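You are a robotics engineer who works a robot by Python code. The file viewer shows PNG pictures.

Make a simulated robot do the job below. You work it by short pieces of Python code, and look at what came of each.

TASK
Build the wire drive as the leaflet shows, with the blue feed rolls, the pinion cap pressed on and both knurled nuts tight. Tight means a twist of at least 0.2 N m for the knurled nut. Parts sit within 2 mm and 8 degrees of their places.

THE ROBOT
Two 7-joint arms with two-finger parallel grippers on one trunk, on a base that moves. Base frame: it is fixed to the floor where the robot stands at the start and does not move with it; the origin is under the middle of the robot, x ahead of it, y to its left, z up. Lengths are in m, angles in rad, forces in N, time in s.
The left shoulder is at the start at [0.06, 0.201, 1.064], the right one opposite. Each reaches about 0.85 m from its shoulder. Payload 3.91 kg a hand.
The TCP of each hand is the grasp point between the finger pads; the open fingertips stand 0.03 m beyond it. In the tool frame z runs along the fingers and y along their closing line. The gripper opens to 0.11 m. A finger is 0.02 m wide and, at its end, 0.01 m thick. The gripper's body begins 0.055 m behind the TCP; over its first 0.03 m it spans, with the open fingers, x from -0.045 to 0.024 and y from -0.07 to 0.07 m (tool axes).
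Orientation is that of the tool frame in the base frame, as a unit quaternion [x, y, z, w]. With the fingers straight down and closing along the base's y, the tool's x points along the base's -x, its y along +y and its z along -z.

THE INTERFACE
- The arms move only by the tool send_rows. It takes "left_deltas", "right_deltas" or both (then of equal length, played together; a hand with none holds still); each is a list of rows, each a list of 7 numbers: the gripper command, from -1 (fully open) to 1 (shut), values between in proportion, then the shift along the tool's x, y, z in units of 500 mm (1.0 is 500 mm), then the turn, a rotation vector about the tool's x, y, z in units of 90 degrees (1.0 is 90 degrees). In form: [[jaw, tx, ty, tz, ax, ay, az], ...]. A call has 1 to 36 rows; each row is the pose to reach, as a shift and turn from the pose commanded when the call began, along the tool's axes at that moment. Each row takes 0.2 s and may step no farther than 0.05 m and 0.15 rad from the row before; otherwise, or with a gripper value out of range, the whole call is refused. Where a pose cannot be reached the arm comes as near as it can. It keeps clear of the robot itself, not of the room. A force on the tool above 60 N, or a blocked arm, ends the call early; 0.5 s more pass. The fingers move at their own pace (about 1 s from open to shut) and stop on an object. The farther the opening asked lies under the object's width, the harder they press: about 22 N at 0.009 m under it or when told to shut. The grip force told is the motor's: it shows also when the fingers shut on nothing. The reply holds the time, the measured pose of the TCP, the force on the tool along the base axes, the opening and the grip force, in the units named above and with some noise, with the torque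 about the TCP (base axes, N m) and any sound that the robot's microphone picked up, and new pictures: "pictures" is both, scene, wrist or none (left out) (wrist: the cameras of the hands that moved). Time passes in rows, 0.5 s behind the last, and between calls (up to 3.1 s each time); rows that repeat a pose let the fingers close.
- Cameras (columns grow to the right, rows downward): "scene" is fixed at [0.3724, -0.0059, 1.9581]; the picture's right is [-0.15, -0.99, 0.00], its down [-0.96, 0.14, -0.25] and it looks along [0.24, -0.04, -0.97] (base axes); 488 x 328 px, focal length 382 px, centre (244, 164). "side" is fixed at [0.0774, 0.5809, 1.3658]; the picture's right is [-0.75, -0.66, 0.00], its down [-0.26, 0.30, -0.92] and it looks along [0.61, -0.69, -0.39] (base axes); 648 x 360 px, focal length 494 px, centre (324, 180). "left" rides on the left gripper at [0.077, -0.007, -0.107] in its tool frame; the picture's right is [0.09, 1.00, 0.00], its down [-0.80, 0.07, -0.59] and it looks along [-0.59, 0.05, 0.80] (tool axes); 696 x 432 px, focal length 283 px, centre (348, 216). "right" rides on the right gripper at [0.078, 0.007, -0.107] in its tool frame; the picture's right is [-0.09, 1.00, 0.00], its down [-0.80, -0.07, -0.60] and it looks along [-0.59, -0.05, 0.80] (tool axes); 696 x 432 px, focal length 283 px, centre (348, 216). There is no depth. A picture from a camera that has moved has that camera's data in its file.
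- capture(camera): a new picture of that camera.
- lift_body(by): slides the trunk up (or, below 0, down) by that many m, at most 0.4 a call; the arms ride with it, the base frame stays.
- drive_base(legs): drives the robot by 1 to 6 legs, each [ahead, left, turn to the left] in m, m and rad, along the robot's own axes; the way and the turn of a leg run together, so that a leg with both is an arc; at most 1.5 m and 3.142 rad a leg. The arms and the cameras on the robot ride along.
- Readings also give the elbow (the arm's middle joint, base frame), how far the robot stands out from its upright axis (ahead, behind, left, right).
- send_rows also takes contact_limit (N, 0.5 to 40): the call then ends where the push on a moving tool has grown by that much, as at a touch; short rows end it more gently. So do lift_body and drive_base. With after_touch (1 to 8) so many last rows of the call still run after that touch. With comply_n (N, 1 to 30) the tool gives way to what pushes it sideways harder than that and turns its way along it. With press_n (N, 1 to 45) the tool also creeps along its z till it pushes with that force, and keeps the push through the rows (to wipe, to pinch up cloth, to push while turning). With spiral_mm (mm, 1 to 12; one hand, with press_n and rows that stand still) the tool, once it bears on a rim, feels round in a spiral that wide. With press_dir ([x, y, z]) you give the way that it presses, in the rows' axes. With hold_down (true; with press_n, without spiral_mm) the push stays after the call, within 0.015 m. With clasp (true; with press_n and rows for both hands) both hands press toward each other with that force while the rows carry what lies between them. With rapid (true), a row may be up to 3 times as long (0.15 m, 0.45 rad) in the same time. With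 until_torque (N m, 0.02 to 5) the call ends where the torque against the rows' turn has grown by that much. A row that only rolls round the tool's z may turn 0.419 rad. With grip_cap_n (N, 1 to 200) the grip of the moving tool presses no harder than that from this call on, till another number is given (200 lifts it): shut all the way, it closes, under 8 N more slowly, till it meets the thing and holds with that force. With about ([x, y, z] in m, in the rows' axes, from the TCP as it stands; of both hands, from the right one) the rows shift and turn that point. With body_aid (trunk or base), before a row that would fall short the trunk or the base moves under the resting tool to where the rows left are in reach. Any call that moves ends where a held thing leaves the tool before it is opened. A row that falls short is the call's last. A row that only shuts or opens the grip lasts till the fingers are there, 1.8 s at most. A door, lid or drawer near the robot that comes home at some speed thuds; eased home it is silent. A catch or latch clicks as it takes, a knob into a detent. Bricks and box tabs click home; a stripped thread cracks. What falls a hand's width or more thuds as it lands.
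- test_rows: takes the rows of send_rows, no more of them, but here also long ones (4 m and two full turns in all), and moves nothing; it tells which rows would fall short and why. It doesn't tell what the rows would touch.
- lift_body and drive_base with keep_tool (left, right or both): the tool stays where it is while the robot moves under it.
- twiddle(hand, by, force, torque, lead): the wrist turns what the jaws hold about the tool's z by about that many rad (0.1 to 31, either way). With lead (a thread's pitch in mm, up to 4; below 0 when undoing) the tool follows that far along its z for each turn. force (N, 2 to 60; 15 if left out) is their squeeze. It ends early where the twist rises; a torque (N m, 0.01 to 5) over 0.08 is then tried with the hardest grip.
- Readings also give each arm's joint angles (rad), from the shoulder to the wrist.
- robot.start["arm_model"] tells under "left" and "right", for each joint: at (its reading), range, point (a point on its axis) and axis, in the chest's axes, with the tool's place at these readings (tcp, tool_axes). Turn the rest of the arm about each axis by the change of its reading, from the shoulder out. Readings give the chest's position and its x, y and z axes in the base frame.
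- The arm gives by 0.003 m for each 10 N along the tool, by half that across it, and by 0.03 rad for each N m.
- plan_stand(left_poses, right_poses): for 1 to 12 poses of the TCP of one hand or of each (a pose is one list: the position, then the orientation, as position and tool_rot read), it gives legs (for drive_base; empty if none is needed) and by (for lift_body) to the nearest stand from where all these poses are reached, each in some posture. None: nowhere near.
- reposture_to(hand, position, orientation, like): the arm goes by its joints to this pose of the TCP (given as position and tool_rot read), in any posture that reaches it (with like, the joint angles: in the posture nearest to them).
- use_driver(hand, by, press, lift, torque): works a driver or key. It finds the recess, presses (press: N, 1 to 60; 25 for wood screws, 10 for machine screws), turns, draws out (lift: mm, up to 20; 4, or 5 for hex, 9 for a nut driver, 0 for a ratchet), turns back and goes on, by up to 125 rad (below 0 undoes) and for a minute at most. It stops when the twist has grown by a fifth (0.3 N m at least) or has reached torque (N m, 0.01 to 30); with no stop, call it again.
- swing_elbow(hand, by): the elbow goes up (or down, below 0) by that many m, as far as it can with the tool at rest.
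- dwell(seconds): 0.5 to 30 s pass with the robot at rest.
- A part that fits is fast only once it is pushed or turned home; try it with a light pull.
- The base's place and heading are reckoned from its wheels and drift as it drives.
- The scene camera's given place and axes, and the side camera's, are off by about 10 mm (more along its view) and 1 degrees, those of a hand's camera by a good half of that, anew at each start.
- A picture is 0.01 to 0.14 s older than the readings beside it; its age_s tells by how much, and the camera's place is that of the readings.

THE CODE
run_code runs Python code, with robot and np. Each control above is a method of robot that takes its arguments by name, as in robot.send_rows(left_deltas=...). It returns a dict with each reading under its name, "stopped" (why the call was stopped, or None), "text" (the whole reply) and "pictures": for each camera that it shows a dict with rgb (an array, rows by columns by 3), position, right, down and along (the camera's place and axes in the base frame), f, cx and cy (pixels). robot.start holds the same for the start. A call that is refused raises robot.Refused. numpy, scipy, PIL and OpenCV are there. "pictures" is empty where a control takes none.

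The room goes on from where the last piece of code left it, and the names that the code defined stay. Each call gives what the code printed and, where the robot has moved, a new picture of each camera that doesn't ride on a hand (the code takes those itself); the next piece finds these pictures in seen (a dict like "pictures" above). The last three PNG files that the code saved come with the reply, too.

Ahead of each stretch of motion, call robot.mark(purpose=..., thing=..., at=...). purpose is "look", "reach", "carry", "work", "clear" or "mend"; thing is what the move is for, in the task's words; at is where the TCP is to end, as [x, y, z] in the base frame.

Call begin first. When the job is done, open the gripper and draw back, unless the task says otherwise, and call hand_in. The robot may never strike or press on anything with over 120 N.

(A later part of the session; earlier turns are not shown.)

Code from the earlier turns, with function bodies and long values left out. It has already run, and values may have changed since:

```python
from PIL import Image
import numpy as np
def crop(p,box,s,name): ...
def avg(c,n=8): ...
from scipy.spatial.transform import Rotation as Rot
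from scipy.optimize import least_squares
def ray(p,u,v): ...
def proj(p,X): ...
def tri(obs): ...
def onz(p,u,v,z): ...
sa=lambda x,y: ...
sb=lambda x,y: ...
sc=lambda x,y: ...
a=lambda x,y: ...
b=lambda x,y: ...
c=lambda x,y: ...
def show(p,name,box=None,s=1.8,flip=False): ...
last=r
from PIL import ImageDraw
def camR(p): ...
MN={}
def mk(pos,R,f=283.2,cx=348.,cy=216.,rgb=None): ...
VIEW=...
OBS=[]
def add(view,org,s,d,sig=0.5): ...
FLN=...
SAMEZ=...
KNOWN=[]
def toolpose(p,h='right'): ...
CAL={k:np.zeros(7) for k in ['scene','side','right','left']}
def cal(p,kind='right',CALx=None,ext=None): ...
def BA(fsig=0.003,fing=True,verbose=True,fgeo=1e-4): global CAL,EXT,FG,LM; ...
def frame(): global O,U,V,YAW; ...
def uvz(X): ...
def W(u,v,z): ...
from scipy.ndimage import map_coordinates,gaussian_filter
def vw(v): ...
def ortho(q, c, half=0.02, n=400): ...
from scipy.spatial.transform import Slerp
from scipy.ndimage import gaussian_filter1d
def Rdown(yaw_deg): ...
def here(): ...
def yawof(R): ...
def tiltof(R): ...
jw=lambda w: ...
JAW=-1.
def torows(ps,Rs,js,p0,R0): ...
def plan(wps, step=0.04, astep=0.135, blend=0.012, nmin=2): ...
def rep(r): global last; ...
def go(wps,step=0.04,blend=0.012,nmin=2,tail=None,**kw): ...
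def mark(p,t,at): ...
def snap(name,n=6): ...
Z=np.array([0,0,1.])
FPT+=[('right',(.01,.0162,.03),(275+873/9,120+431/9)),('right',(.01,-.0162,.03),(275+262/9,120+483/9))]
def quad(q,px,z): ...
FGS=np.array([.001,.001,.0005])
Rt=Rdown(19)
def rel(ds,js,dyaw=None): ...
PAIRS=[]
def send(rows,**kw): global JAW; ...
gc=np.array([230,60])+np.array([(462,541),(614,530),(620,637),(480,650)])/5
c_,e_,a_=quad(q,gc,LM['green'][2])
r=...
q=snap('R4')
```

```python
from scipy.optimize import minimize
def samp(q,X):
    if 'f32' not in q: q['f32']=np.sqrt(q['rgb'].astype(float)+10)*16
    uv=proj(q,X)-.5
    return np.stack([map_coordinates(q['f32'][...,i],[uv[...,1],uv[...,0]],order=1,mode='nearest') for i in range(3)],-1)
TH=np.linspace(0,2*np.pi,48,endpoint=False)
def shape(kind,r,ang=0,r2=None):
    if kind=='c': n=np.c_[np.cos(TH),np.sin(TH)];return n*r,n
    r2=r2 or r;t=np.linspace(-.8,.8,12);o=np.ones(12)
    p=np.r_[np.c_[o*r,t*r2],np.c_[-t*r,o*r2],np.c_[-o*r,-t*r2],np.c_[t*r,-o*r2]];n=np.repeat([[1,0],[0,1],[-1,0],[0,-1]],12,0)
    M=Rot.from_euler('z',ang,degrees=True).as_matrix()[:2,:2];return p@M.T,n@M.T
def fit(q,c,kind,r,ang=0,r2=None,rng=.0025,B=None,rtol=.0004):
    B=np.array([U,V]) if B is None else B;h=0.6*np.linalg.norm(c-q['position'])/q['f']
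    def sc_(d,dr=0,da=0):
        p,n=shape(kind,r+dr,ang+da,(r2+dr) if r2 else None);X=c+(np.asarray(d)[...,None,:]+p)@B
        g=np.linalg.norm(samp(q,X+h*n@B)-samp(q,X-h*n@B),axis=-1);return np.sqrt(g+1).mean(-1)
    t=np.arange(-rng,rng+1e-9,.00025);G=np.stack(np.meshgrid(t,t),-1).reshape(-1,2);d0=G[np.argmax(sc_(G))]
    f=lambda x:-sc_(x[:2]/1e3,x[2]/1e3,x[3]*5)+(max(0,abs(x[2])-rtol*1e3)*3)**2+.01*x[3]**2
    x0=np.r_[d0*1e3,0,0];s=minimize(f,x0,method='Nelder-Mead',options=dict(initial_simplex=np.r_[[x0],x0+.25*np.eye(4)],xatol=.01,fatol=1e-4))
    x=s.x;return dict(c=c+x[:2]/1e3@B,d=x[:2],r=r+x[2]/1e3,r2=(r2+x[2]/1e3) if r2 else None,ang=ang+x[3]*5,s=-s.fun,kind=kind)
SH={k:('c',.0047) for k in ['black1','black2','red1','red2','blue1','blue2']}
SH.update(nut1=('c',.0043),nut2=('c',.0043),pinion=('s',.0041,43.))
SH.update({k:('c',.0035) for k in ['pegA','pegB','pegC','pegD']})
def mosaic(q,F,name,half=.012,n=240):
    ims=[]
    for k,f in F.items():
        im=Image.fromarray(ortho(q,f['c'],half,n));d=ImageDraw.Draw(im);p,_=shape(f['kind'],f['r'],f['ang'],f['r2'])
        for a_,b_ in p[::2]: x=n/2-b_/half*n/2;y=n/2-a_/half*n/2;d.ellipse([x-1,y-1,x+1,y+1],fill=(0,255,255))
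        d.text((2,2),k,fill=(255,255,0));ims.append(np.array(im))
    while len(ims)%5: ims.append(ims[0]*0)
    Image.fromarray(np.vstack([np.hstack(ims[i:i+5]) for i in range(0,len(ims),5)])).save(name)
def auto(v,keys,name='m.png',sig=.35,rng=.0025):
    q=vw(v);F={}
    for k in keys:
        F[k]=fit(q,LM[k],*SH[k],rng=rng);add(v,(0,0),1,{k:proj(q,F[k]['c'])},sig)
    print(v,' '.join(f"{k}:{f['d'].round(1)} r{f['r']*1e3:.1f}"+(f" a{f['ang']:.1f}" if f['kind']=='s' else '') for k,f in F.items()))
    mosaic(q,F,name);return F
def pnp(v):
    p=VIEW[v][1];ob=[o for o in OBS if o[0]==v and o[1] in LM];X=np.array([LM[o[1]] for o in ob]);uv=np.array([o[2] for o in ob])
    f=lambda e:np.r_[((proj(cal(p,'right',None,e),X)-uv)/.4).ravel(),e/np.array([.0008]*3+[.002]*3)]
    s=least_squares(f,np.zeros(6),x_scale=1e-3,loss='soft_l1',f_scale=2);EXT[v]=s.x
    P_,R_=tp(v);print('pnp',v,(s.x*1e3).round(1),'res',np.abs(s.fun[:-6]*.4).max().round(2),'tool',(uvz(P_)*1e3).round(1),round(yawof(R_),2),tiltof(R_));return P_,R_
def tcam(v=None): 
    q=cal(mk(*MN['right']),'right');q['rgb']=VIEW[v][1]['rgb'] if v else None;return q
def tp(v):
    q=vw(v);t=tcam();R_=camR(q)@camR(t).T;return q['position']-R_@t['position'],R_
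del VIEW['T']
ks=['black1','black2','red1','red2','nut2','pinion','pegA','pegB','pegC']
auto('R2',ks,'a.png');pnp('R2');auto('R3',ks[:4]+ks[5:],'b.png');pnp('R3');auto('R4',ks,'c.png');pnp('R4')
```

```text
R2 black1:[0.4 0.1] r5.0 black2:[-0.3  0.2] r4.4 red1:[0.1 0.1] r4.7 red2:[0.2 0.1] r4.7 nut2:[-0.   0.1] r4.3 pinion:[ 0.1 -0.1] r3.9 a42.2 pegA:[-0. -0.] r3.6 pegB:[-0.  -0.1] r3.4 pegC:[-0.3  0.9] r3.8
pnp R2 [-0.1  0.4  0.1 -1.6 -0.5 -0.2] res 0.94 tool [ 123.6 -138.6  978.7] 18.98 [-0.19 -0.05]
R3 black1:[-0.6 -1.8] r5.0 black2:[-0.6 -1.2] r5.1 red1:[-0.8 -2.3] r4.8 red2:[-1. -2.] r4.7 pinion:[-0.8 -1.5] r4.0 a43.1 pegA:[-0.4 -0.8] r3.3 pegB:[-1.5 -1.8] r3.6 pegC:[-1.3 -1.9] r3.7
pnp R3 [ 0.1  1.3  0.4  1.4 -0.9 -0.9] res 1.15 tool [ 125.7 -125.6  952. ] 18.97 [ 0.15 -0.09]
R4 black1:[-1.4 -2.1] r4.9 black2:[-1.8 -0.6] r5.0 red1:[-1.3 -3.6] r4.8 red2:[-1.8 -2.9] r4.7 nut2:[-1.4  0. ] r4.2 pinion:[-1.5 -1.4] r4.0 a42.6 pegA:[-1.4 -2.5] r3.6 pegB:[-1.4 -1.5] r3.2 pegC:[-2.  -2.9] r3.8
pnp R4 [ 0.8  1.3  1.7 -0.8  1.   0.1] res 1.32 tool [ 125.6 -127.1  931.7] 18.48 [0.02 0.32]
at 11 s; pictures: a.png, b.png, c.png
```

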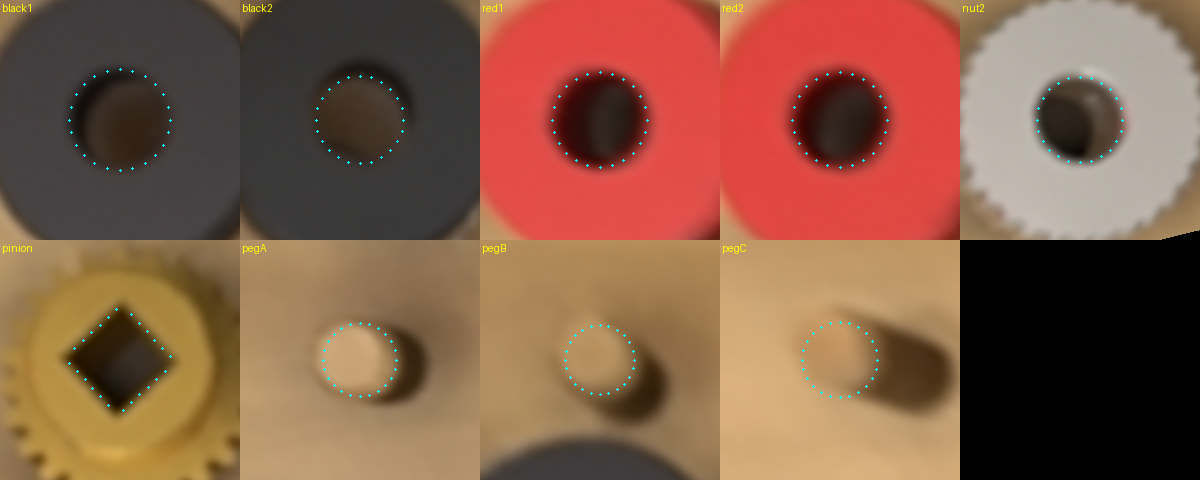

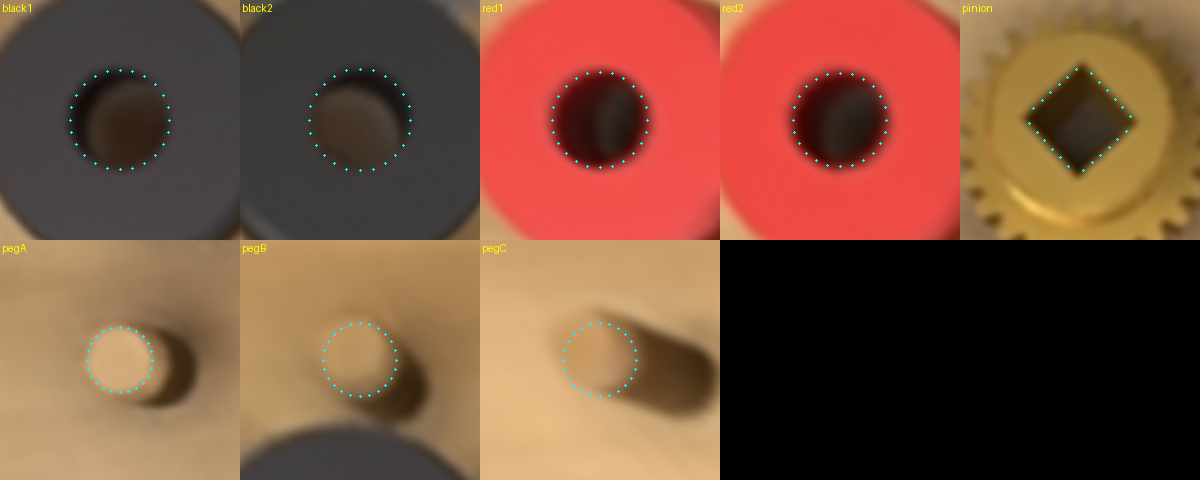

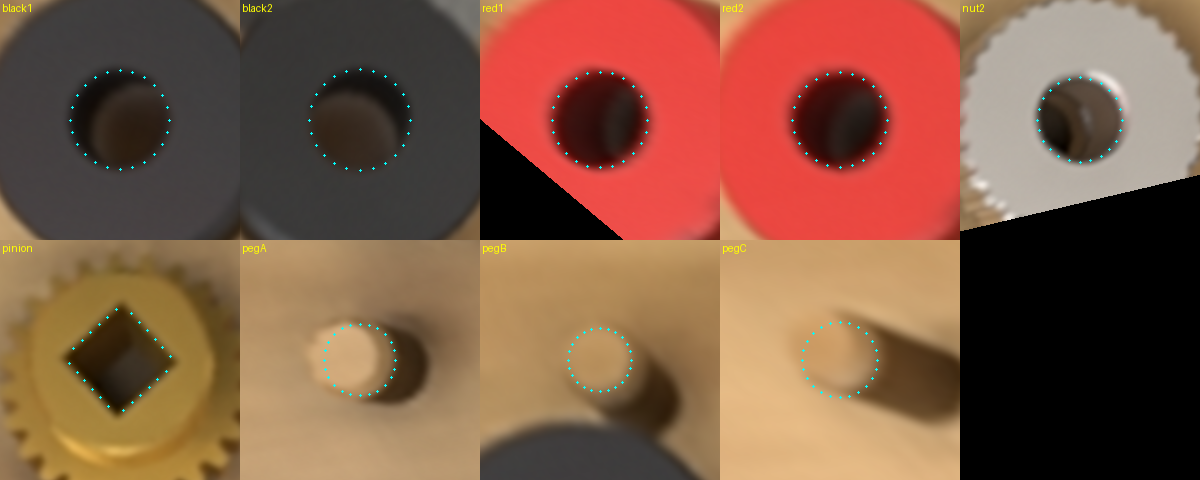

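```python
import inspect
OBS[:]=[o for o in OBS if not(o[0] in('R3','R4') and o[1].startswith('peg'))]
add('R2',(230,0),5,dict(black2=(174,725)),.3);add('R2',(420,70),4.6,dict(pegA=(308,98),pegB=(115,485),pegC=(789,633)),.4)
SH['black1']=SH['black2']=('c',.0051)
from scipy.sparse import lil_matrix
def BA(fsig=0.002,verbose=False):
    global CAL,EXT,FG
    from collections import Counter
    cnt=Counter(o[1] for o in OBS);names=sorted(n for n in cnt if cnt[n]>1);ix={n:i for i,n in enumerate(names)}
    X0=np.array([LM[n] if n in LM else tri([(vw(o[0]),o[2]) for o in OBS if o[1]==n])[0] for n in names])
    vs=[v for v in VIEW if any(o[0]==v for o in OBS)];ks=list(CAL);nv=len(vs)
    byv={v:[o for o in OBS if o[0]==v and o[1] in ix] for v in vs}
    pre_={v:([ix[o[1]] for o in ob],np.array([o[2] for o in ob]),np.array([o[3] for o in ob])[:,None],camR(VIEW[v][1])) for v,ob in byv.items()}
    def un(x): return {k:x[7*i:7*i+7] for i,k in enumerate(ks)},x[28:28+6*nv].reshape(-1,6),x[28+6*nv:31+6*nv],x[31+6*nv:].reshape(-1,3)
    def res(x,rep=False):
        c,e,g,X=un(x);out=[];Re=Rot.from_rotvec(e[:,3:]).as_matrix();Rc=dict(zip(ks,Rot.from_rotvec([c[k][3:6] for k in ks]).as_matrix()))
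        for i,v in enumerate(vs):
            kind,p,pre=VIEW[v];ii,uv,sg,R=pre_[v]
            Y=(X[ii]-(p['position']+R@c[kind][:3]+e[i,:3]))@(Re[i]@R@Rc[kind])
            d=Y[:,:2]/Y[:,2:]*p['f']*(1+c[kind][6])+[p['cx'],p['cy']]-uv
            if rep and (verbose or np.abs(d).max()>1): print(v,'rms',np.sqrt((d**2).mean()).round(2),[(o[1],dd.round(1)) for o,dd in zip(byv[v],d) if np.abs(dd).max()>1.0],(e[i]*1000).round(1))
            out.append((d/sg).ravel());out.append(e[i]/(np.array([.005,.005,.001,.002,.002,.015]) if pre else np.array([.0008]*3+[.0015]*3)))
        for k in ks: out.append(c[k]/(np.array([.01,.01,.025,.017,.017,.017,fsig])*([1]*7 if k in('scene','side') else [.6]*6+[1])))
        out.append(g/FGS);G=lambda P:np.array([P[0]+np.sign(P[0])*g[0],P[1]+np.sign(P[1])*g[1],P[2]+g[2]])
        q=cal(mk(*MN['right']),'right',c)
        out.append(((proj(q,np.array([G(f[1]) for f in FPT]))-np.array([f[2] for f in FPT]))/.4).ravel())
        for h,P_,uv in FLN:
            a=proj(q,G([*P_,.03]));b=proj(q,G([*P_,-.05]));t=(b-a)/np.linalg.norm(b-a);out.append([(t[0]*(uv[1]-a[1])-t[1]*(uv[0]-a[0]))/.8])
        for gr in SAMEZ:
            z=X[[ix[n] for n in gr if n in ix],2];out.append((z-z.mean())/.0002)
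        for n,ax,val,sg in KNOWN: out.append([(X[ix[n]]@np.array(ax)-val)/sg])
        return np.concatenate(out)
    x0=np.concatenate([*[CAL[k] for k in ks],*[EXT.get(v,np.zeros(6)) for v in vs],FG,X0.ravel()])
    s=least_squares(res,x0,x_scale=0.001,loss='soft_l1',f_scale=2,max_nfev=15)
    CAL,e,FG,X=un(s.x);EXT.update(zip(vs,e));LM.update(zip(names,X));res(s.x,True)
    print('cost',round(s.cost,1),'fg',FG,'right',CAL['right'])
BA(verbose=True);frame();print(O,np.degrees(YAW))
for k in ['green','pinion','sock','shaft','bdFR','black1','scrL','pFL','studL']: print(k,uvz(LM[k])*1000)
EST=list(pnp('R4'))
zt=EST[0][2]-LM['green'][2]
gt=np.array([onz(tcam(),*p,zt) for p in np.array([230,60])+np.array([(460,648),(622,637),(628,747),(478,759)])/5]);print(gt,gt.mean(0))
# pose estimate: last target, fused with both readings
def here(): return EST[0].copy(),EST[1].copy()
def fuse(r,pred=None):
    p=r['pictures']['right'] if 'right' in r['pictures'] else robot.capture(camera='right')['pictures']['right']
    a,A=toolpose(p);b_=np.array(r['right_position']);B=Rot.from_quat(r['right_tool_rot']).as_matrix()
    m=(a+b_)/2;EST[1]=Rot.from_matrix([A,B]).mean().as_matrix()
    EST[0]=m if pred is None or np.linalg.norm(pred-m)>.004 else .5*m+.5*pred
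    return m
CMDR=Rdown(18.7)
def rep(r,m):
    global last;last=r
    print('t',r['clock'],'stop',r['stopped'],'| est',(uvz(EST[0])*1000).round(1),'read',(uvz(m)*1000).round(1),'yaw',round(yawof(EST[1]),2),'tilt',tiltof(EST[1]),'F',r['right_force'],'T',r['right_torque'],'w',r['right_width'],r['right_finger_force'],{k:v for k,v in r.items() if k not in robot.start and k!='text' and 'allow' not in k and 'left' not in k})
def send(rows,**kw):
    global JAW;r=robot.send_rows(right_deltas=rows,pictures='wrist',**kw);JAW=rows[-1][0]
    pred=EST[0]+EST[1]@np.array(rows[-1][1:4])*.5
    rep(r,fuse(r,None if (r['stopped'] or 'press_n' in kw or 'comply_n' in kw) else pred));return r
p0=EST[0];G_T=gt.mean(0)
zs=LM['sock'][2]-.004+.026+zt   # TCP height when seated (approx.)
Rp=Rdown(90);off=Rp@G_T;off[2]=0;tg=LM['sock']-off;tg[2]=zs
mark('carry','green centre guide',tg)
r=go([(p0+.045*Z,EST[1],JAW),(W(.10,-.10,1.02),Rdown(30),JAW),(tg+.05*Z+.008*(U-V),Rp,JAW),(tg+.034*Z,Rp,JAW)],step=.035)
q=snap('R5');show(q,'a.png');show(q,'b.png',(230,40,470,240),5)
```

```text
S0 rms 0.29 [('bdFL', array([-0.2,  1. ]))] [ 0.   0.   0.   0.   0.1 -0. ]
D0 rms 0.24 [('brH1', array([-1. , -0.6]))] [ 0.   0.   0.   0.  -0.  -0.1]
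R0 rms 0.23 [] [ -2.9  -0.    0.6  -0.5  -0.8 -14.9]
L0 rms 0.34 [] [  1.8   0.3  -0.3   0.4   0.4 -15.5]
R1 rms 0.22 [] [-0.3 -0.6 -0.2 -0.2  0.2 -0.3]
L1 rms 0.27 [] [-0.1 -0.1  0.1 -0.  -0.4  0.2]
R2 rms 0.13 [] [-0.3 -0.4 -0.8 -0.8 -0.   0.1]
R3 rms 0.08 [] [ 0.1  0.7 -0.2  0.7  0.2 -0.5]
R4 rms 0.12 [] [ 0.5  0.4  0.8  0.3 -0.   0.6]
cost 51.6 fg [-0.0004  0.0007 -0.    ] right [ 0.0034 -0.0042  0.0116 -0.0005 -0.0003  0.0058 -0.0011]
[ 0.6676 -0.047   0.    ] 11.535346414414391
green [ 123.6191 -139.9089  912.7664]
pinion [  86.2284 -130.5579  902.9788]
sock [ -0.2676   0.2037 920.1685]
shaft [-26.7637   0.1571 938.9171]
bdFR [  46.9704 -213.5626  886.0738]
black1 [ 99.2176 -67.8577 909.5742]
scrL [-39.2462  77.7986 916.508 ]
pFL [-14.9032  25.8576 939.4993]
studL [ -0.3539  71.7852 953.0793]
pnp R4 [ 0.5  0.4  0.7  0.5 -0.2  0.7] res 0.28 tool [ 125.7 -127.3  930.9] 18.53 [0.1  0.37]
[[ 0.0066 -0.0076  0.0181]
 [ 0.0064  0.0077  0.0181]
 [-0.0062  0.0073  0.0181]
 [-0.0063 -0.0077  0.0181]] [ 0.0001 -0.0001  0.0181]
t 14.4 stop None | est [ -0.4   0.7 993.9] read [ -0.5   1.  993.5] yaw 90.01 tilt [-0.1   0.01] F [0.4, 0.1, -0.1] T [-0.05, -0.01, 0.01] w 0.015 22.1 {}
at 14 s; pictures: scene, side, a.png, b.png
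```

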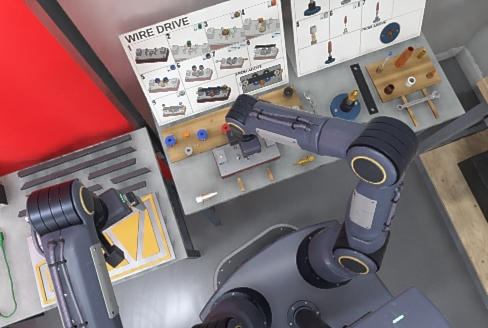

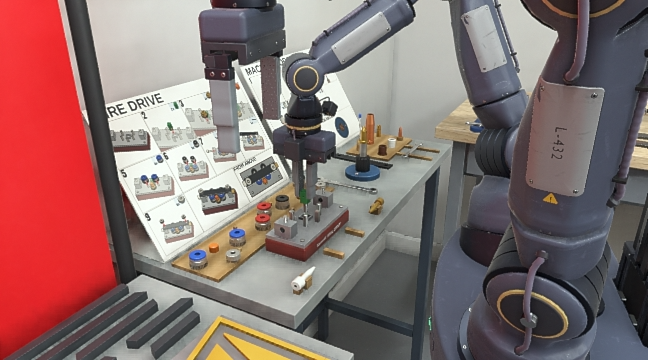

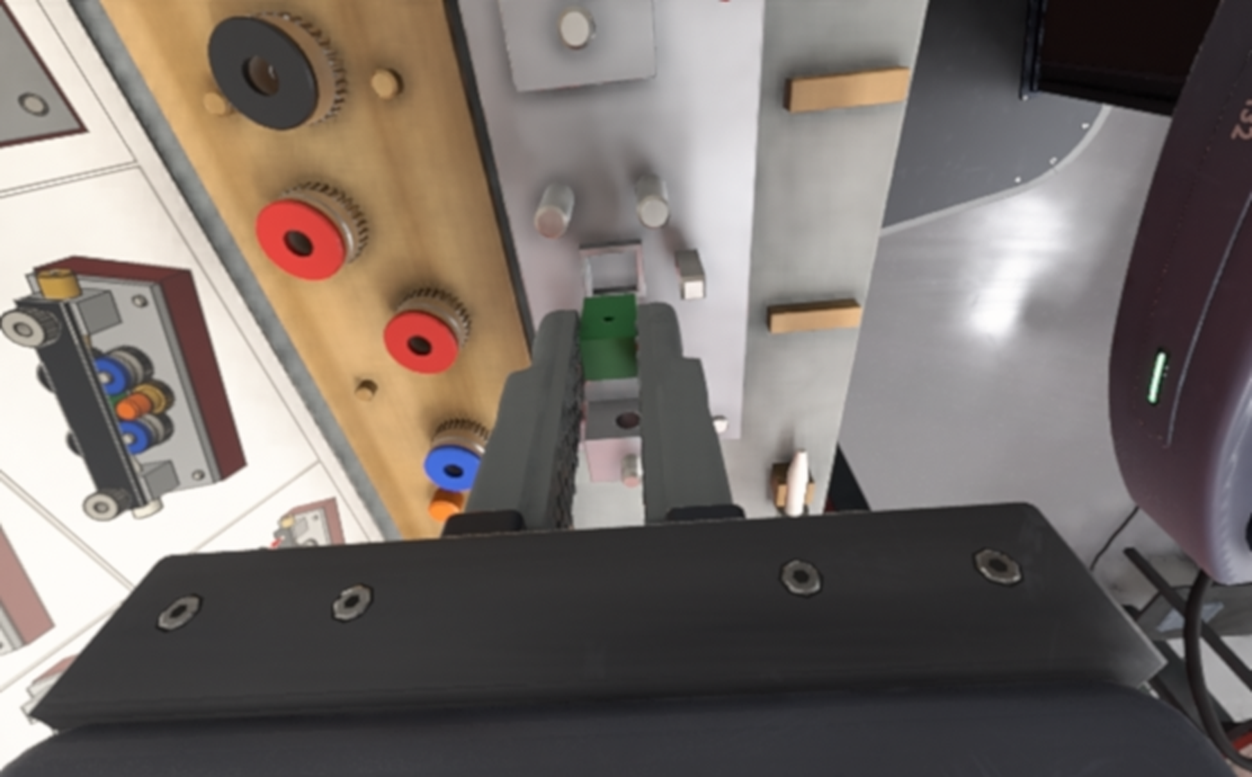

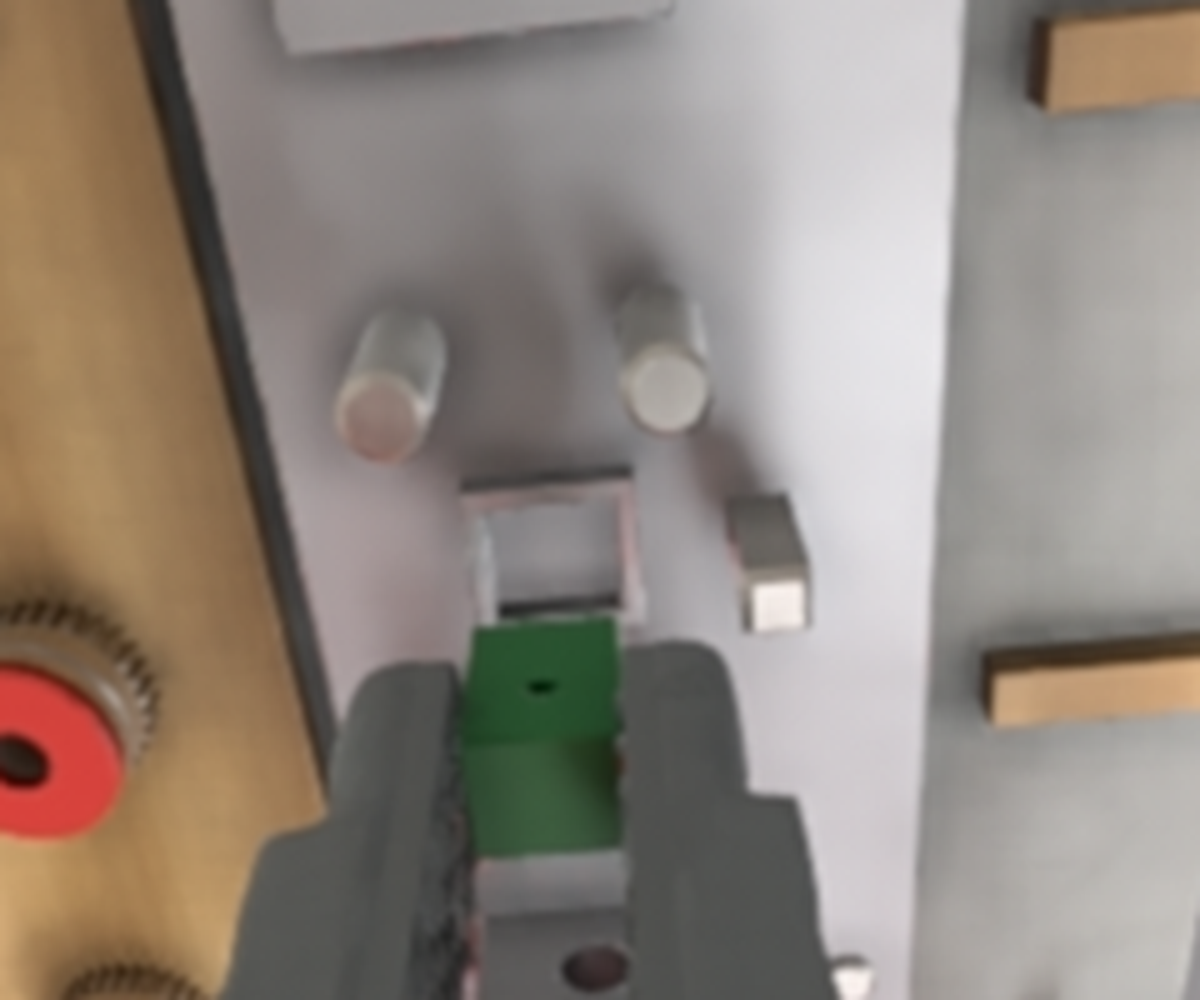

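```python
SH.update({k:('c',.0036) for k in ['pFR','pFL','pBR','pBL']});SH.update(shaft=('s',.0029,0.),studR=('c',.0029),studL=('c',.0029))
auto('R5',['black1','red1','red2','blue2','pFR','pBR','shaft','studR'],'a.png')
print({o[1]:((o[2]-[230,40])*5).round() for o in OBS if o[0]=='R5'})
BA();frame();EST=list(pnp('R5'));q=vw('R5')
sk=np.array([230,40])+np.array([(460,492),(633,476),(646,622),(478,634)])/5
print(quad(q,sk,LM['sock'][2]))
for k in ['sock','shaft','pFR','pBR','pFL','pBL','studL','studR','scrL','scrR']: print(k,uvz(LM[k])*1000)
Image.fromarray(np.hstack([ortho(q,LM['sock'],.015,600),ortho(q,LM['shaft'],.015,600)])).save('b.png')
show(q,'c.png',(0,120,160,320),5,True)
```

```text
R5 black1:[-0.6  0.6] r5.1 red1:[-0.7  0.6] r4.6 red2:[-0.6  0.7] r4.8 blue2:[-0.6  0.5] r4.4 pFR:[-1.4  1.3] r4.0 pBR:[-1.2  2. ] r4.0 shaft:[-0.9  0.7] r2.9 a-0.0 studR:[-0.4  0.3] r3.1
{'black1': array([-425.,   14.]), 'red1': array([ 16., 762.]), 'red2': array([-321.,  478.]), 'blue2': array([ 111., 1110.]), 'pFR': array([669., 393.]), 'pBR': array([383., 426.]), 'shaft': array([779., 606.]), 'studR': array([ 448., -119.])}
S0 rms 0.3 [('bdFL', array([-0.2,  1. ]))] [ 0.   0.   0.   0.   0.1 -0. ]
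cost 55.8 fg [-0.0004  0.0008 -0.    ] right [ 0.0035 -0.0042  0.0115 -0.0007 -0.0006  0.0057 -0.0013]
pnp R5 [ 0.5 -0.3 -0.2 -0.  -0.4 -0.2] res 0.2 tool [ -0.3   0.6 993.4] 89.88 [-0.11 -0.07]
(array([-0.0002, -0.0003,  0.9208]), array([0.0214, 0.0197, 0.0221, 0.0194]), np.float64(-0.4469650449009078))
sock [ -0.161   0.044 920.788]
shaft [-26.6123  -0.097  939.4138]
pFR [-15.2158 -26.0715 940.6777]
pBR [ 14.9938 -25.5908 940.7217]
pFL [-14.8744  25.8174 940.6252]
pBL [ 15.2681  25.9716 940.6526]
studL [ -0.0928  71.5399 953.4641]
studR [ -0.0789 -71.6666 953.456 ]
scrL [-39.0478  77.5968 917.1815]
scrR [-39.0618 -77.8562 917.1672]
at 14 s; pictures: a.png, b.png, c.png
```

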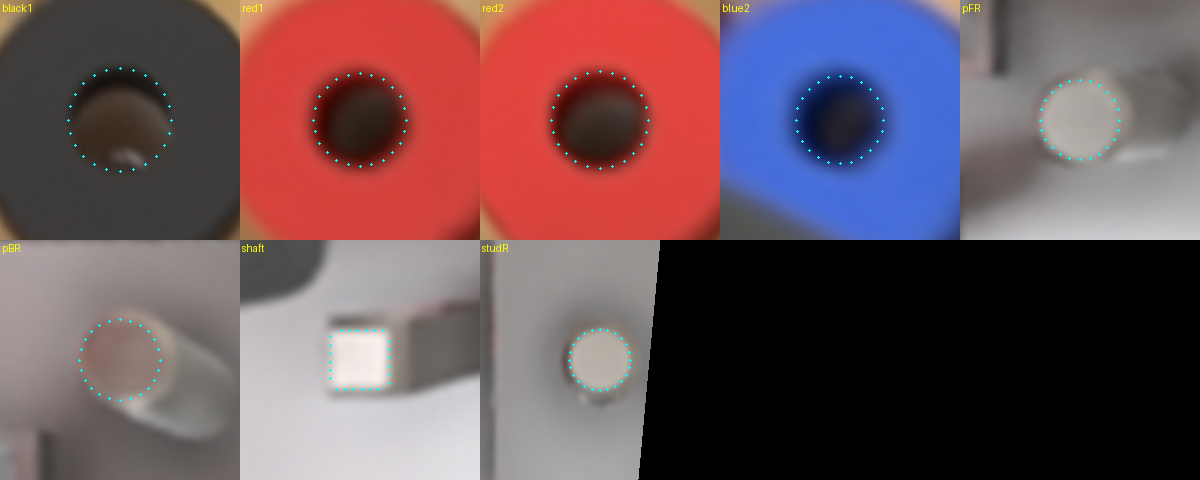

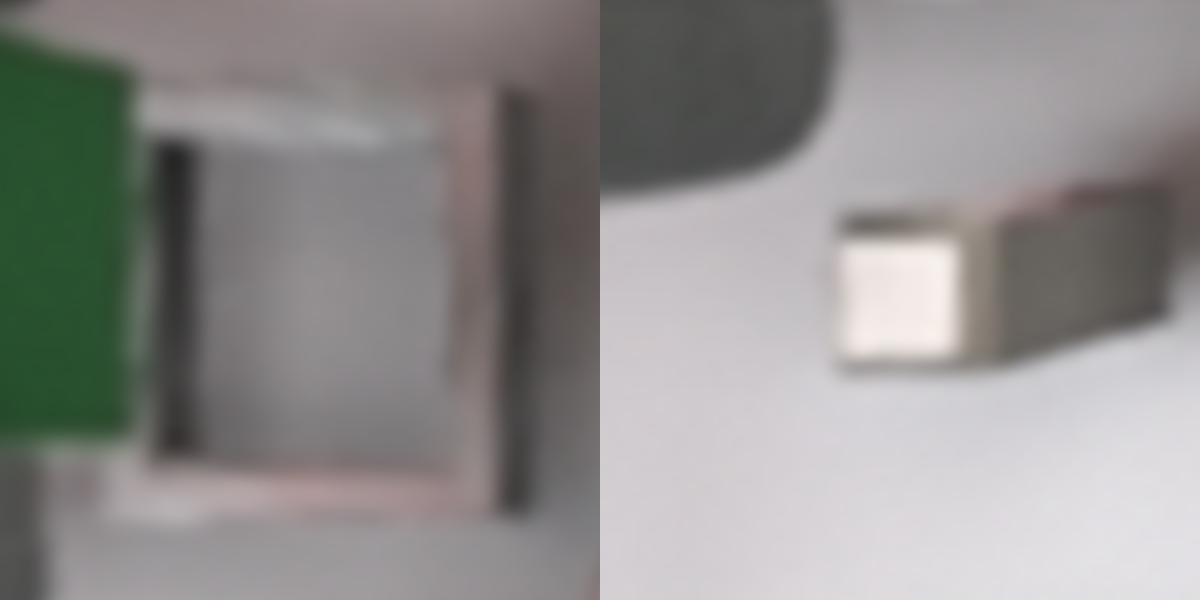

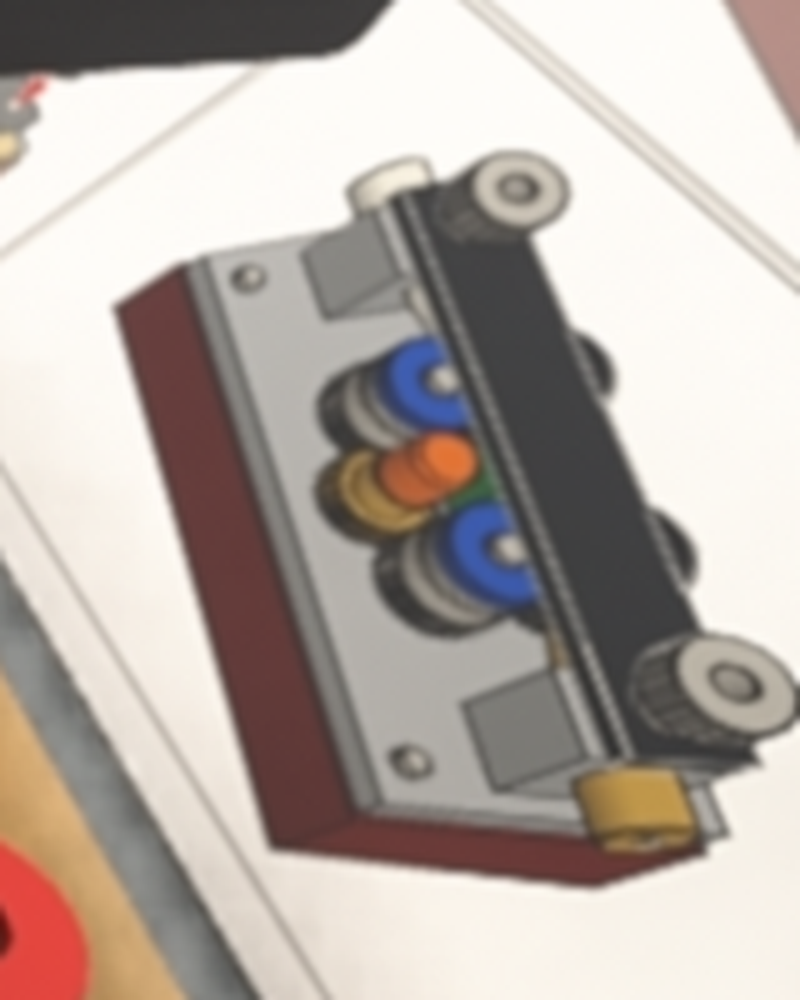

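```python
def over(X,pt,R,z):
    t=np.array(X)-R@np.array(pt);t[2]=z;return t
def loc(v,keys,name='m.png',rng=.002):
    global EST
    snap(v);p=VIEW[v][1];a,A=toolpose(p)
    EXT[v]=np.r_[EST[0]-a,0,0,0];auto(v,keys,name,rng=rng);EST=list(pnp(v));return vw(v)
SOCK=W(-.0001,-.0001,.9208)
r=go([(over(SOCK,[0,0,.044],Rdown(90),.969),Rdown(90),JAW)],step=.009)
q=loc('R6',['black1','red1','red2','pFR','pBR','studR'],'a.png');show(q,'b.png',(230,40,470,240),5)
print(uvz(EST[0]+EST[1]@[0,0,.044])*1e3)
```

```text
t 15.7 stop None | est [  0.2  -0.1 969.1] read [  0.6  -0.  969.1] yaw 89.92 tilt [ 0.26 -0.16] F [-0.5, -0.4, 0.0] T [-0.04, 0.0, 0.0] w 0.015 22.2 {}
R6 black1:[-0.1  0.4] r5.1 red1:[-0.1  0.6] r4.7 red2:[-0.1  0.5] r4.9 pFR:[-0.3  0.3] r3.7 pBR:[-0.1 -0.2] r3.7 studR:[-0.2  0.3] r3.0
pnp R6 [ 0.4 -0.8 -0.6 -1.7  0.3 -0.8] res 0.83 tool [  0.4  -0.3 969.1] 89.78 [ 0.18 -0.21]
[  0.5806  -0.4483 925.1178]
at 16 s; pictures: scene, side, a.png, b.png
```

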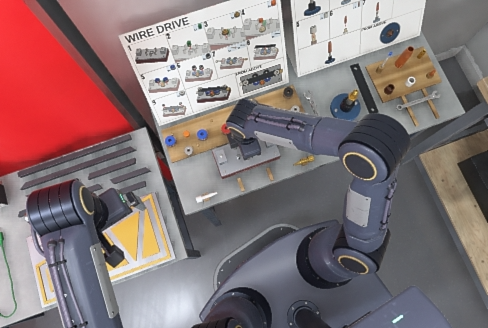

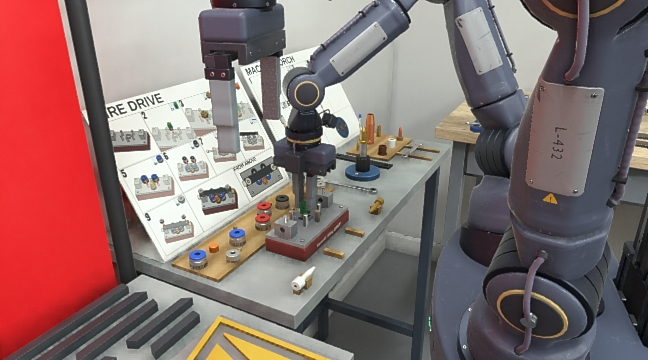

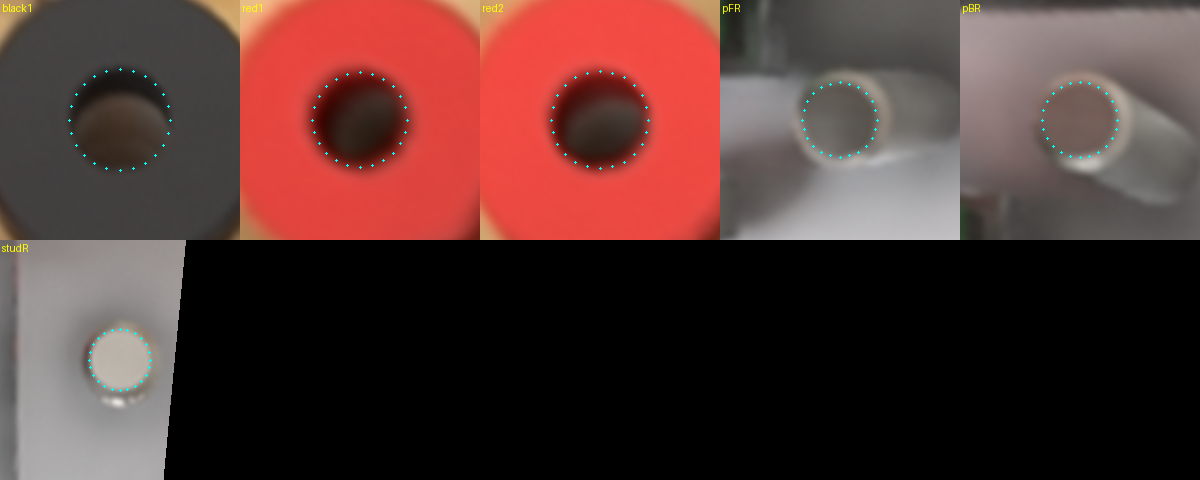

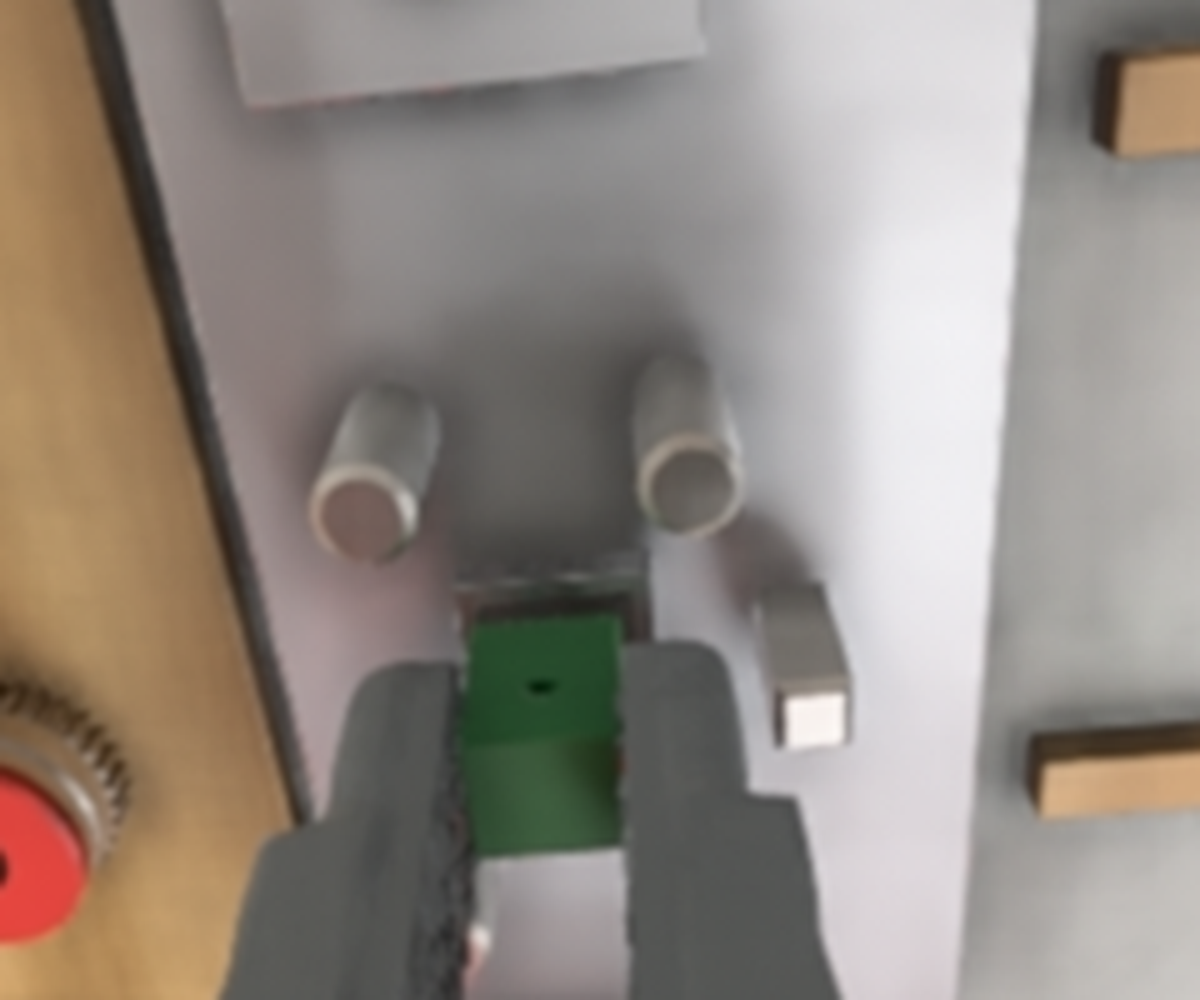

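```python
def lower(X,pt,R,z,step=.002,lim=6,k=2,**kw):
    p0,R0=here();t=over(X,pt,R,z);n=max(k+1,int(np.ceil(abs(p0[2]-z)/step)));sl=Slerp([0,1],Rot.from_matrix([R0,R]))
    ps=[];Rs=[]
    for i in range(1,n+1):
        a=min(1,i/k);p=p0+(t-p0)*a;p[2]=p0[2]+(z-p0[2])*i/n;ps.append(p);Rs.append(sl(a).as_matrix())
    if lim: kw['contact_limit']=lim
    return send(torows(ps,Rs,[JAW]*n,p0,R0),**kw)
r=lower(SOCK,[0,0,.044],Rdown(90),.957,step=.0015,lim=6,k=1)
q=loc('R7',['black1','red1','red2','pFR','pBR','studR'],'a.png');show(q,'b.png',(230,40,470,240),5)
print(uvz(EST[0]+EST[1]@[0,0,.044])*1e3)
show(avg('left'),'c.png',(40,40,180,150),8)
```

```text
t 17.7 stop None | est [ -0.2   0.1 958.1] read [ -0.3   0.4 959.1] yaw 90.45 tilt [-0.02  0.04] F [1.3, 0.1, 4.2] T [0.04, -0.02, 0.02] w 0.015 21.8 {}
R7 black1:[0.6 0. ] r5.1 red1:[ 0.5 -0.2] r4.7 red2:[ 0.5 -0. ] r4.9 pFR:[ 0.4 -0.5] r3.7 pBR:[ 0.5 -0.8] r3.8 studR:[ 0.5 -0.3] r3.0
pnp R7 [ 0.4 -0.3 -0.7 -1.4  1.7 -1.5] res 0.87 tool [ -0.7   0.4 958.5] 90.32 [-0.09 -0.06]
[ -0.7249   0.37   914.4588]
at 18 s; pictures: scene, side, a.png, b.png, c.png
```

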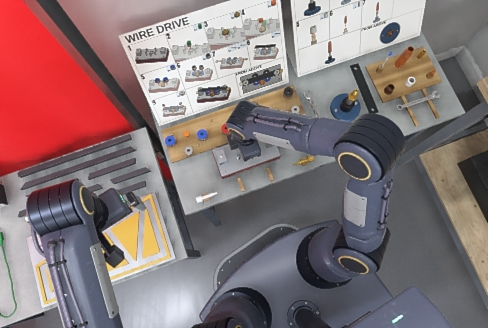

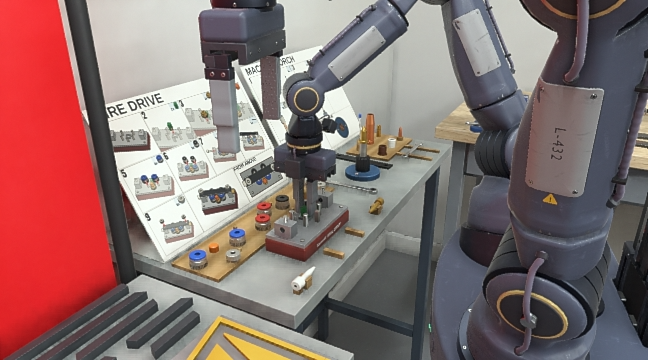

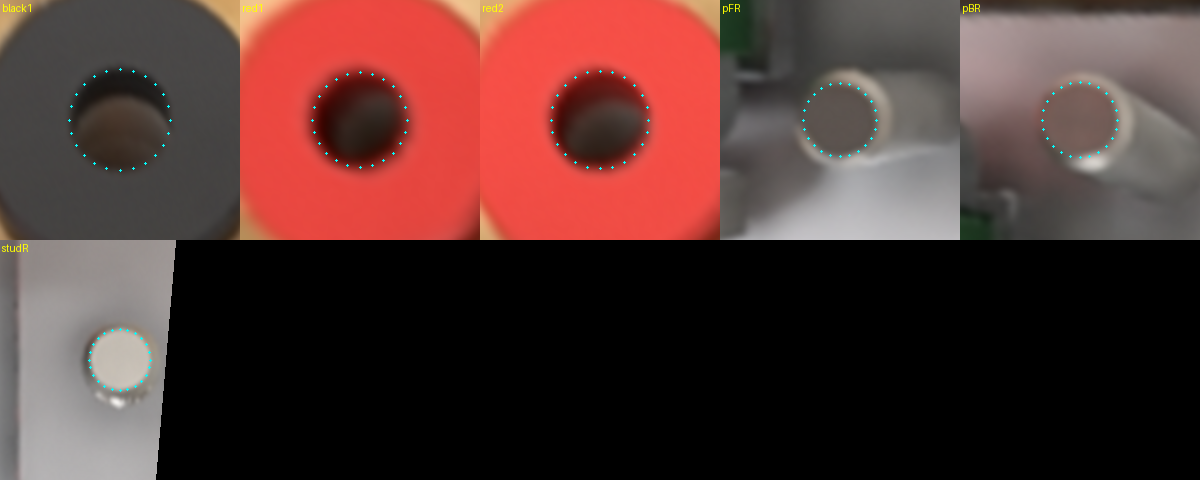

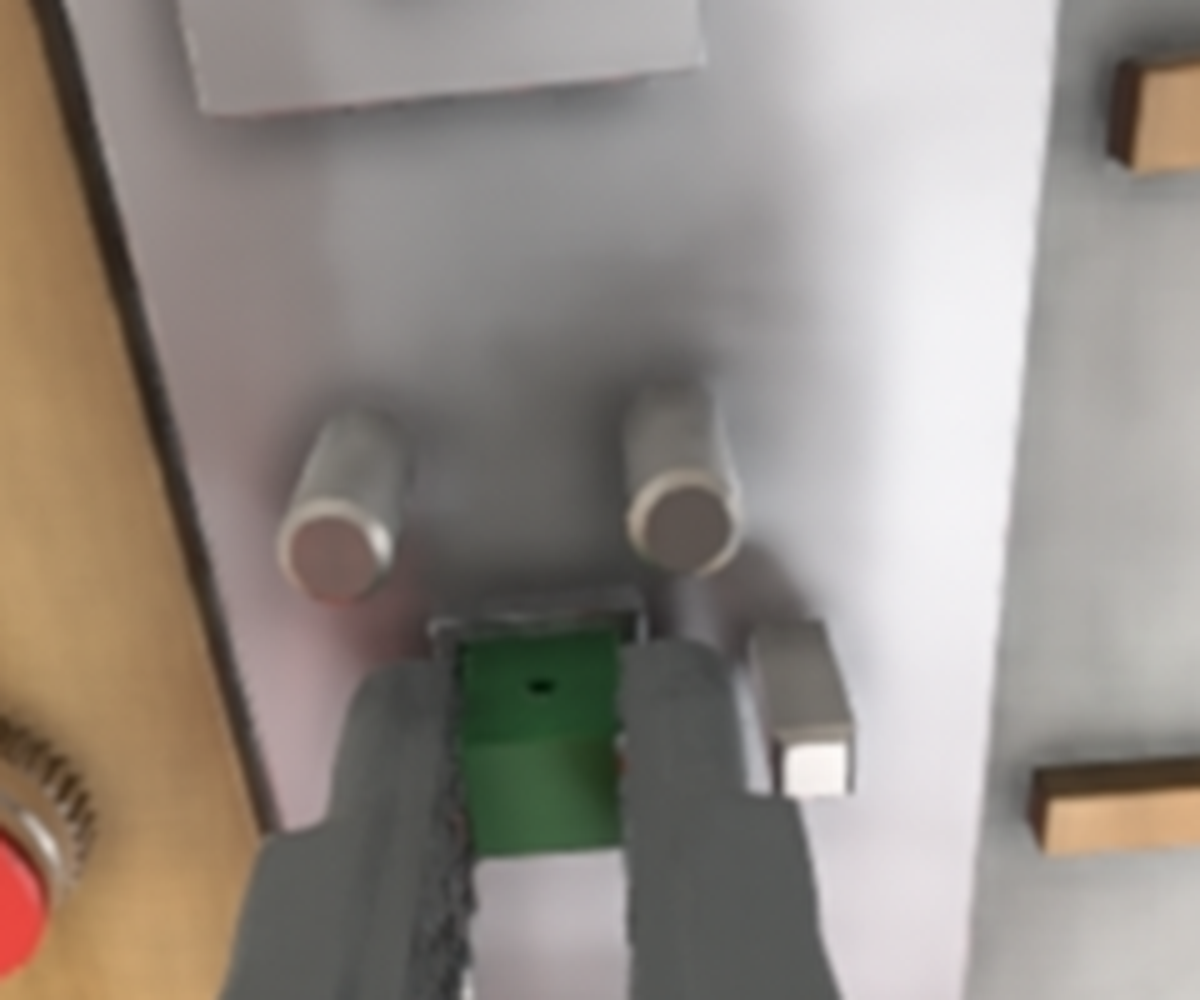

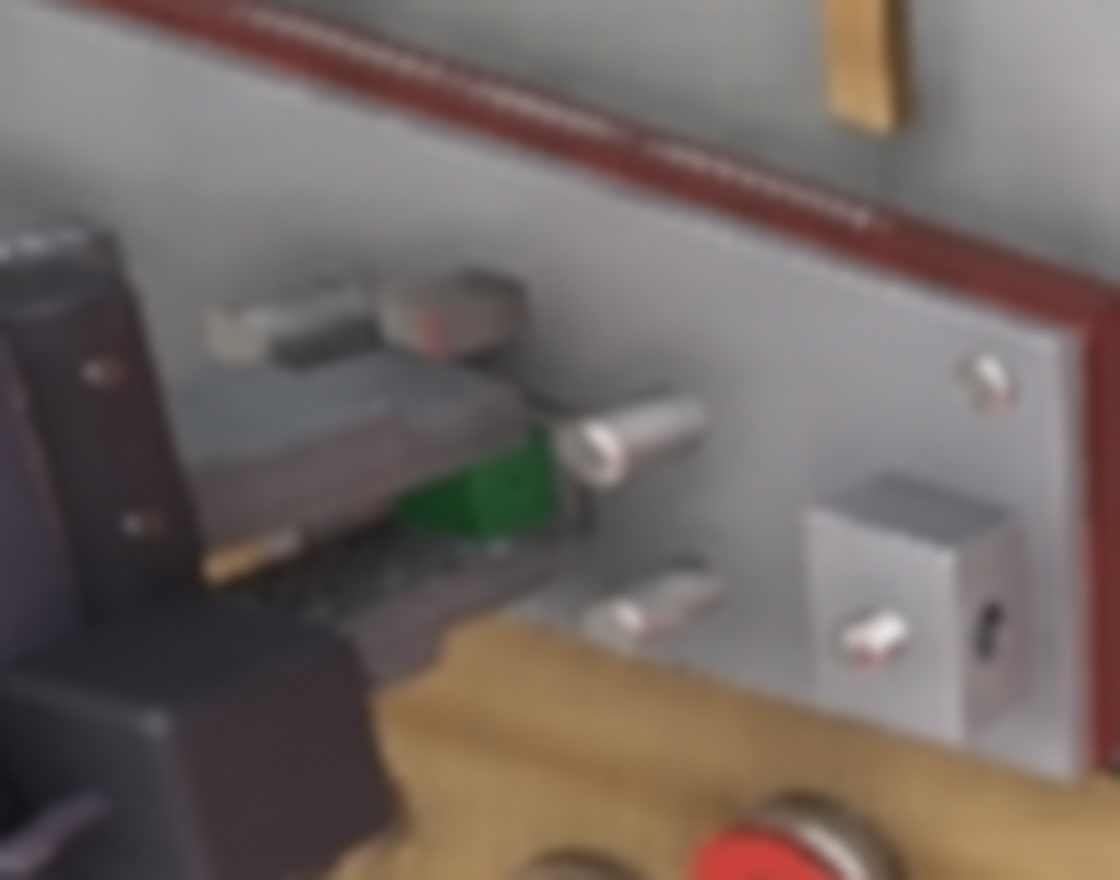

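```python
def plan(wps,step=0.04,astep=0.135,blend=0.012,nmin=2):
    p0,R0=here();P_=[p0]+[np.array(w[0]) for w in wps];R_=[R0]+[w[1] for w in wps];J=[w[2] for w in wps]
    L=[max(np.linalg.norm(P_[i+1]-P_[i]),Rot.from_matrix(R_[i].T@R_[i+1]).magnitude()*step/astep,1e-4) for i in range(len(wps))]
    s=np.r_[0,np.cumsum(L)];N=1000;t=np.linspace(0,s[-1],N)
    rv=[np.zeros(3)]
    for R in R_[1:]:
        v=Rot.from_matrix(R0.T@R).as_rotvec();n=np.linalg.norm(v)
        if n>1e-6 and np.linalg.norm(v*(1-2*np.pi/n)-rv[-1])<np.linalg.norm(v-rv[-1]): v=v*(1-2*np.pi/n)
        rv.append(v)
    Y=np.c_[np.array(P_),np.array(rv)];Y=np.stack([np.interp(t,s,Y[:,i]) for i in range(6)],1)
    if len(wps)>1:
        Yp=np.r_[2*Y[0]-Y[:0:-1],Y,2*Y[-1]-Y[-2::-1]];Y=gaussian_filter1d(Yp,min(blend/s[-1],.2)*N,axis=0)[N-1:2*N-1]
    for n in range(nmin,37):
        k=np.arange(n);w=np.minimum(1,np.minimum((k+.6)/3.2,(n-k-.5)/3.8));w=w/w.sum()*s[-1]
        if w.max()<=step: break
    tt=np.cumsum(w);Yi=np.stack([np.interp(tt,t,Y[:,i]) for i in range(6)],1)
    seg=np.clip(np.searchsorted(s,tt-w,side='right')-1,0,len(J)-1)   # the opening changes in one step, once a leg has begun
    return torows(Yi[:,:3],[R0@Rot.from_rotvec(v).as_matrix() for v in Yi[:,3:]],[J[i] for i in seg],p0,R0),Yi
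def grip(w,**kw): return send([[jw(w),0,0,0,0,0,0]],**kw)
def atz(X,z): return np.array([X[0],X[1],z])
SH.update({k:('c',.0037) for k in ['pFR','pFL','pBR','pBL']})
OBS[:]=[o for o in OBS if not(o[0]=='R5' and o[1] in('pBR','pFR'))];add('R5',(230,40),5,dict(pBR=(380,421),pFR=(667,393)))
add('R6',(230,40),5,dict(shaft=(815,720)),.35);add('R7',(230,40),5,dict(shaft=(816,769)),.35)
BA();frame();EST=list(pnp('R7'))
for k in ['sock','shaft','pFR','pBR','pFL','pBL','studL','studR','pinion']: print(k,uvz(LM[k])*1000)
p0=EST[0].copy()
mark('clear','green centre guide',atz(p0,1.0));grip(.021)
Rp=Rdown(42.8);tg=over(LM['pinion'],[-.003,0,0],Rp,LM['pinion'][2]+.0235)
mark('reach','pinion',tg)
r=go([(atz(p0,1.005),EST[1],JAW),(atz(tg,1.0),Rp,jw(.033)),(tg+.018*Z,Rp,jw(.033))],step=.033,blend=.01)
q=loc('R8',['black1','black2','nut2','pinion','red2'],'a.png');show(q,'b.png')
```

```text
S0 rms 0.3 [('bdFL', array([-0.2,  1. ]))] [ 0.   0.   0.   0.   0.1 -0. ]
cost 57.5 fg [-0.0004  0.0008 -0.    ] right [ 0.0034 -0.0042  0.0113 -0.0007  0.      0.0061 -0.0016]
pnp R7 [ 0.3 -0.2 -0.5 -0.4  1.3 -0.9] res 0.22 tool [ -0.7   0.5 958.7] 90.35 [-0.05 -0.01]
sock [ -0.1737   0.1238 921.0794]
shaft [-26.6718   0.0083 939.6391]
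pFR [-15.3064 -25.9564 940.87  ]
pBR [ 15.1059 -25.8993 940.8485]
pFL [-14.869   25.8598 940.7967]
pBL [ 15.2867  26.0104 940.8256]
studL [ -0.1111  71.6106 953.7317]
studR [ -0.1061 -71.6251 953.7215]
pinion [  86.2899 -130.6944  903.717 ]
t 19.1 stop None | est [ -0.3   0.5 959. ] read [  0.    0.6 959.2] yaw 90.46 tilt [-0.11 -0.04] F [0.7, 1.2, 0.4] T [0.01, -0.05, -0.02] w 0.021 0.1 {'right_mean force': [1.67, 0.25, 0.01]}
t 22.0 stop None | est [  84.6 -133.   944. ] read [  85.2 -133.3  942.9] yaw 42.59 tilt [0.01 0.03] F [-0.2, -0.1, -0.3] T [0.0, -0.03, -0.02] w 0.033 0.1 {}
R8 black1:[1.4 0.4] r5.4 black2:[2.4 0.3] r5.1 nut2:[ 1.4 -0. ] r4.2 pinion:[1.8 0.7] r3.9 a42.2 red2:[-6.7 -0.2] r4.4
pnp R8 [-0.9 -0.6  0.1  2.1  1.2 -5.2] res 6.78 tool [  83.8 -133.2  943. ] 42.22 [-0.03  0.19]
at 22 s; pictures: scene, side, a.png, b.png
```

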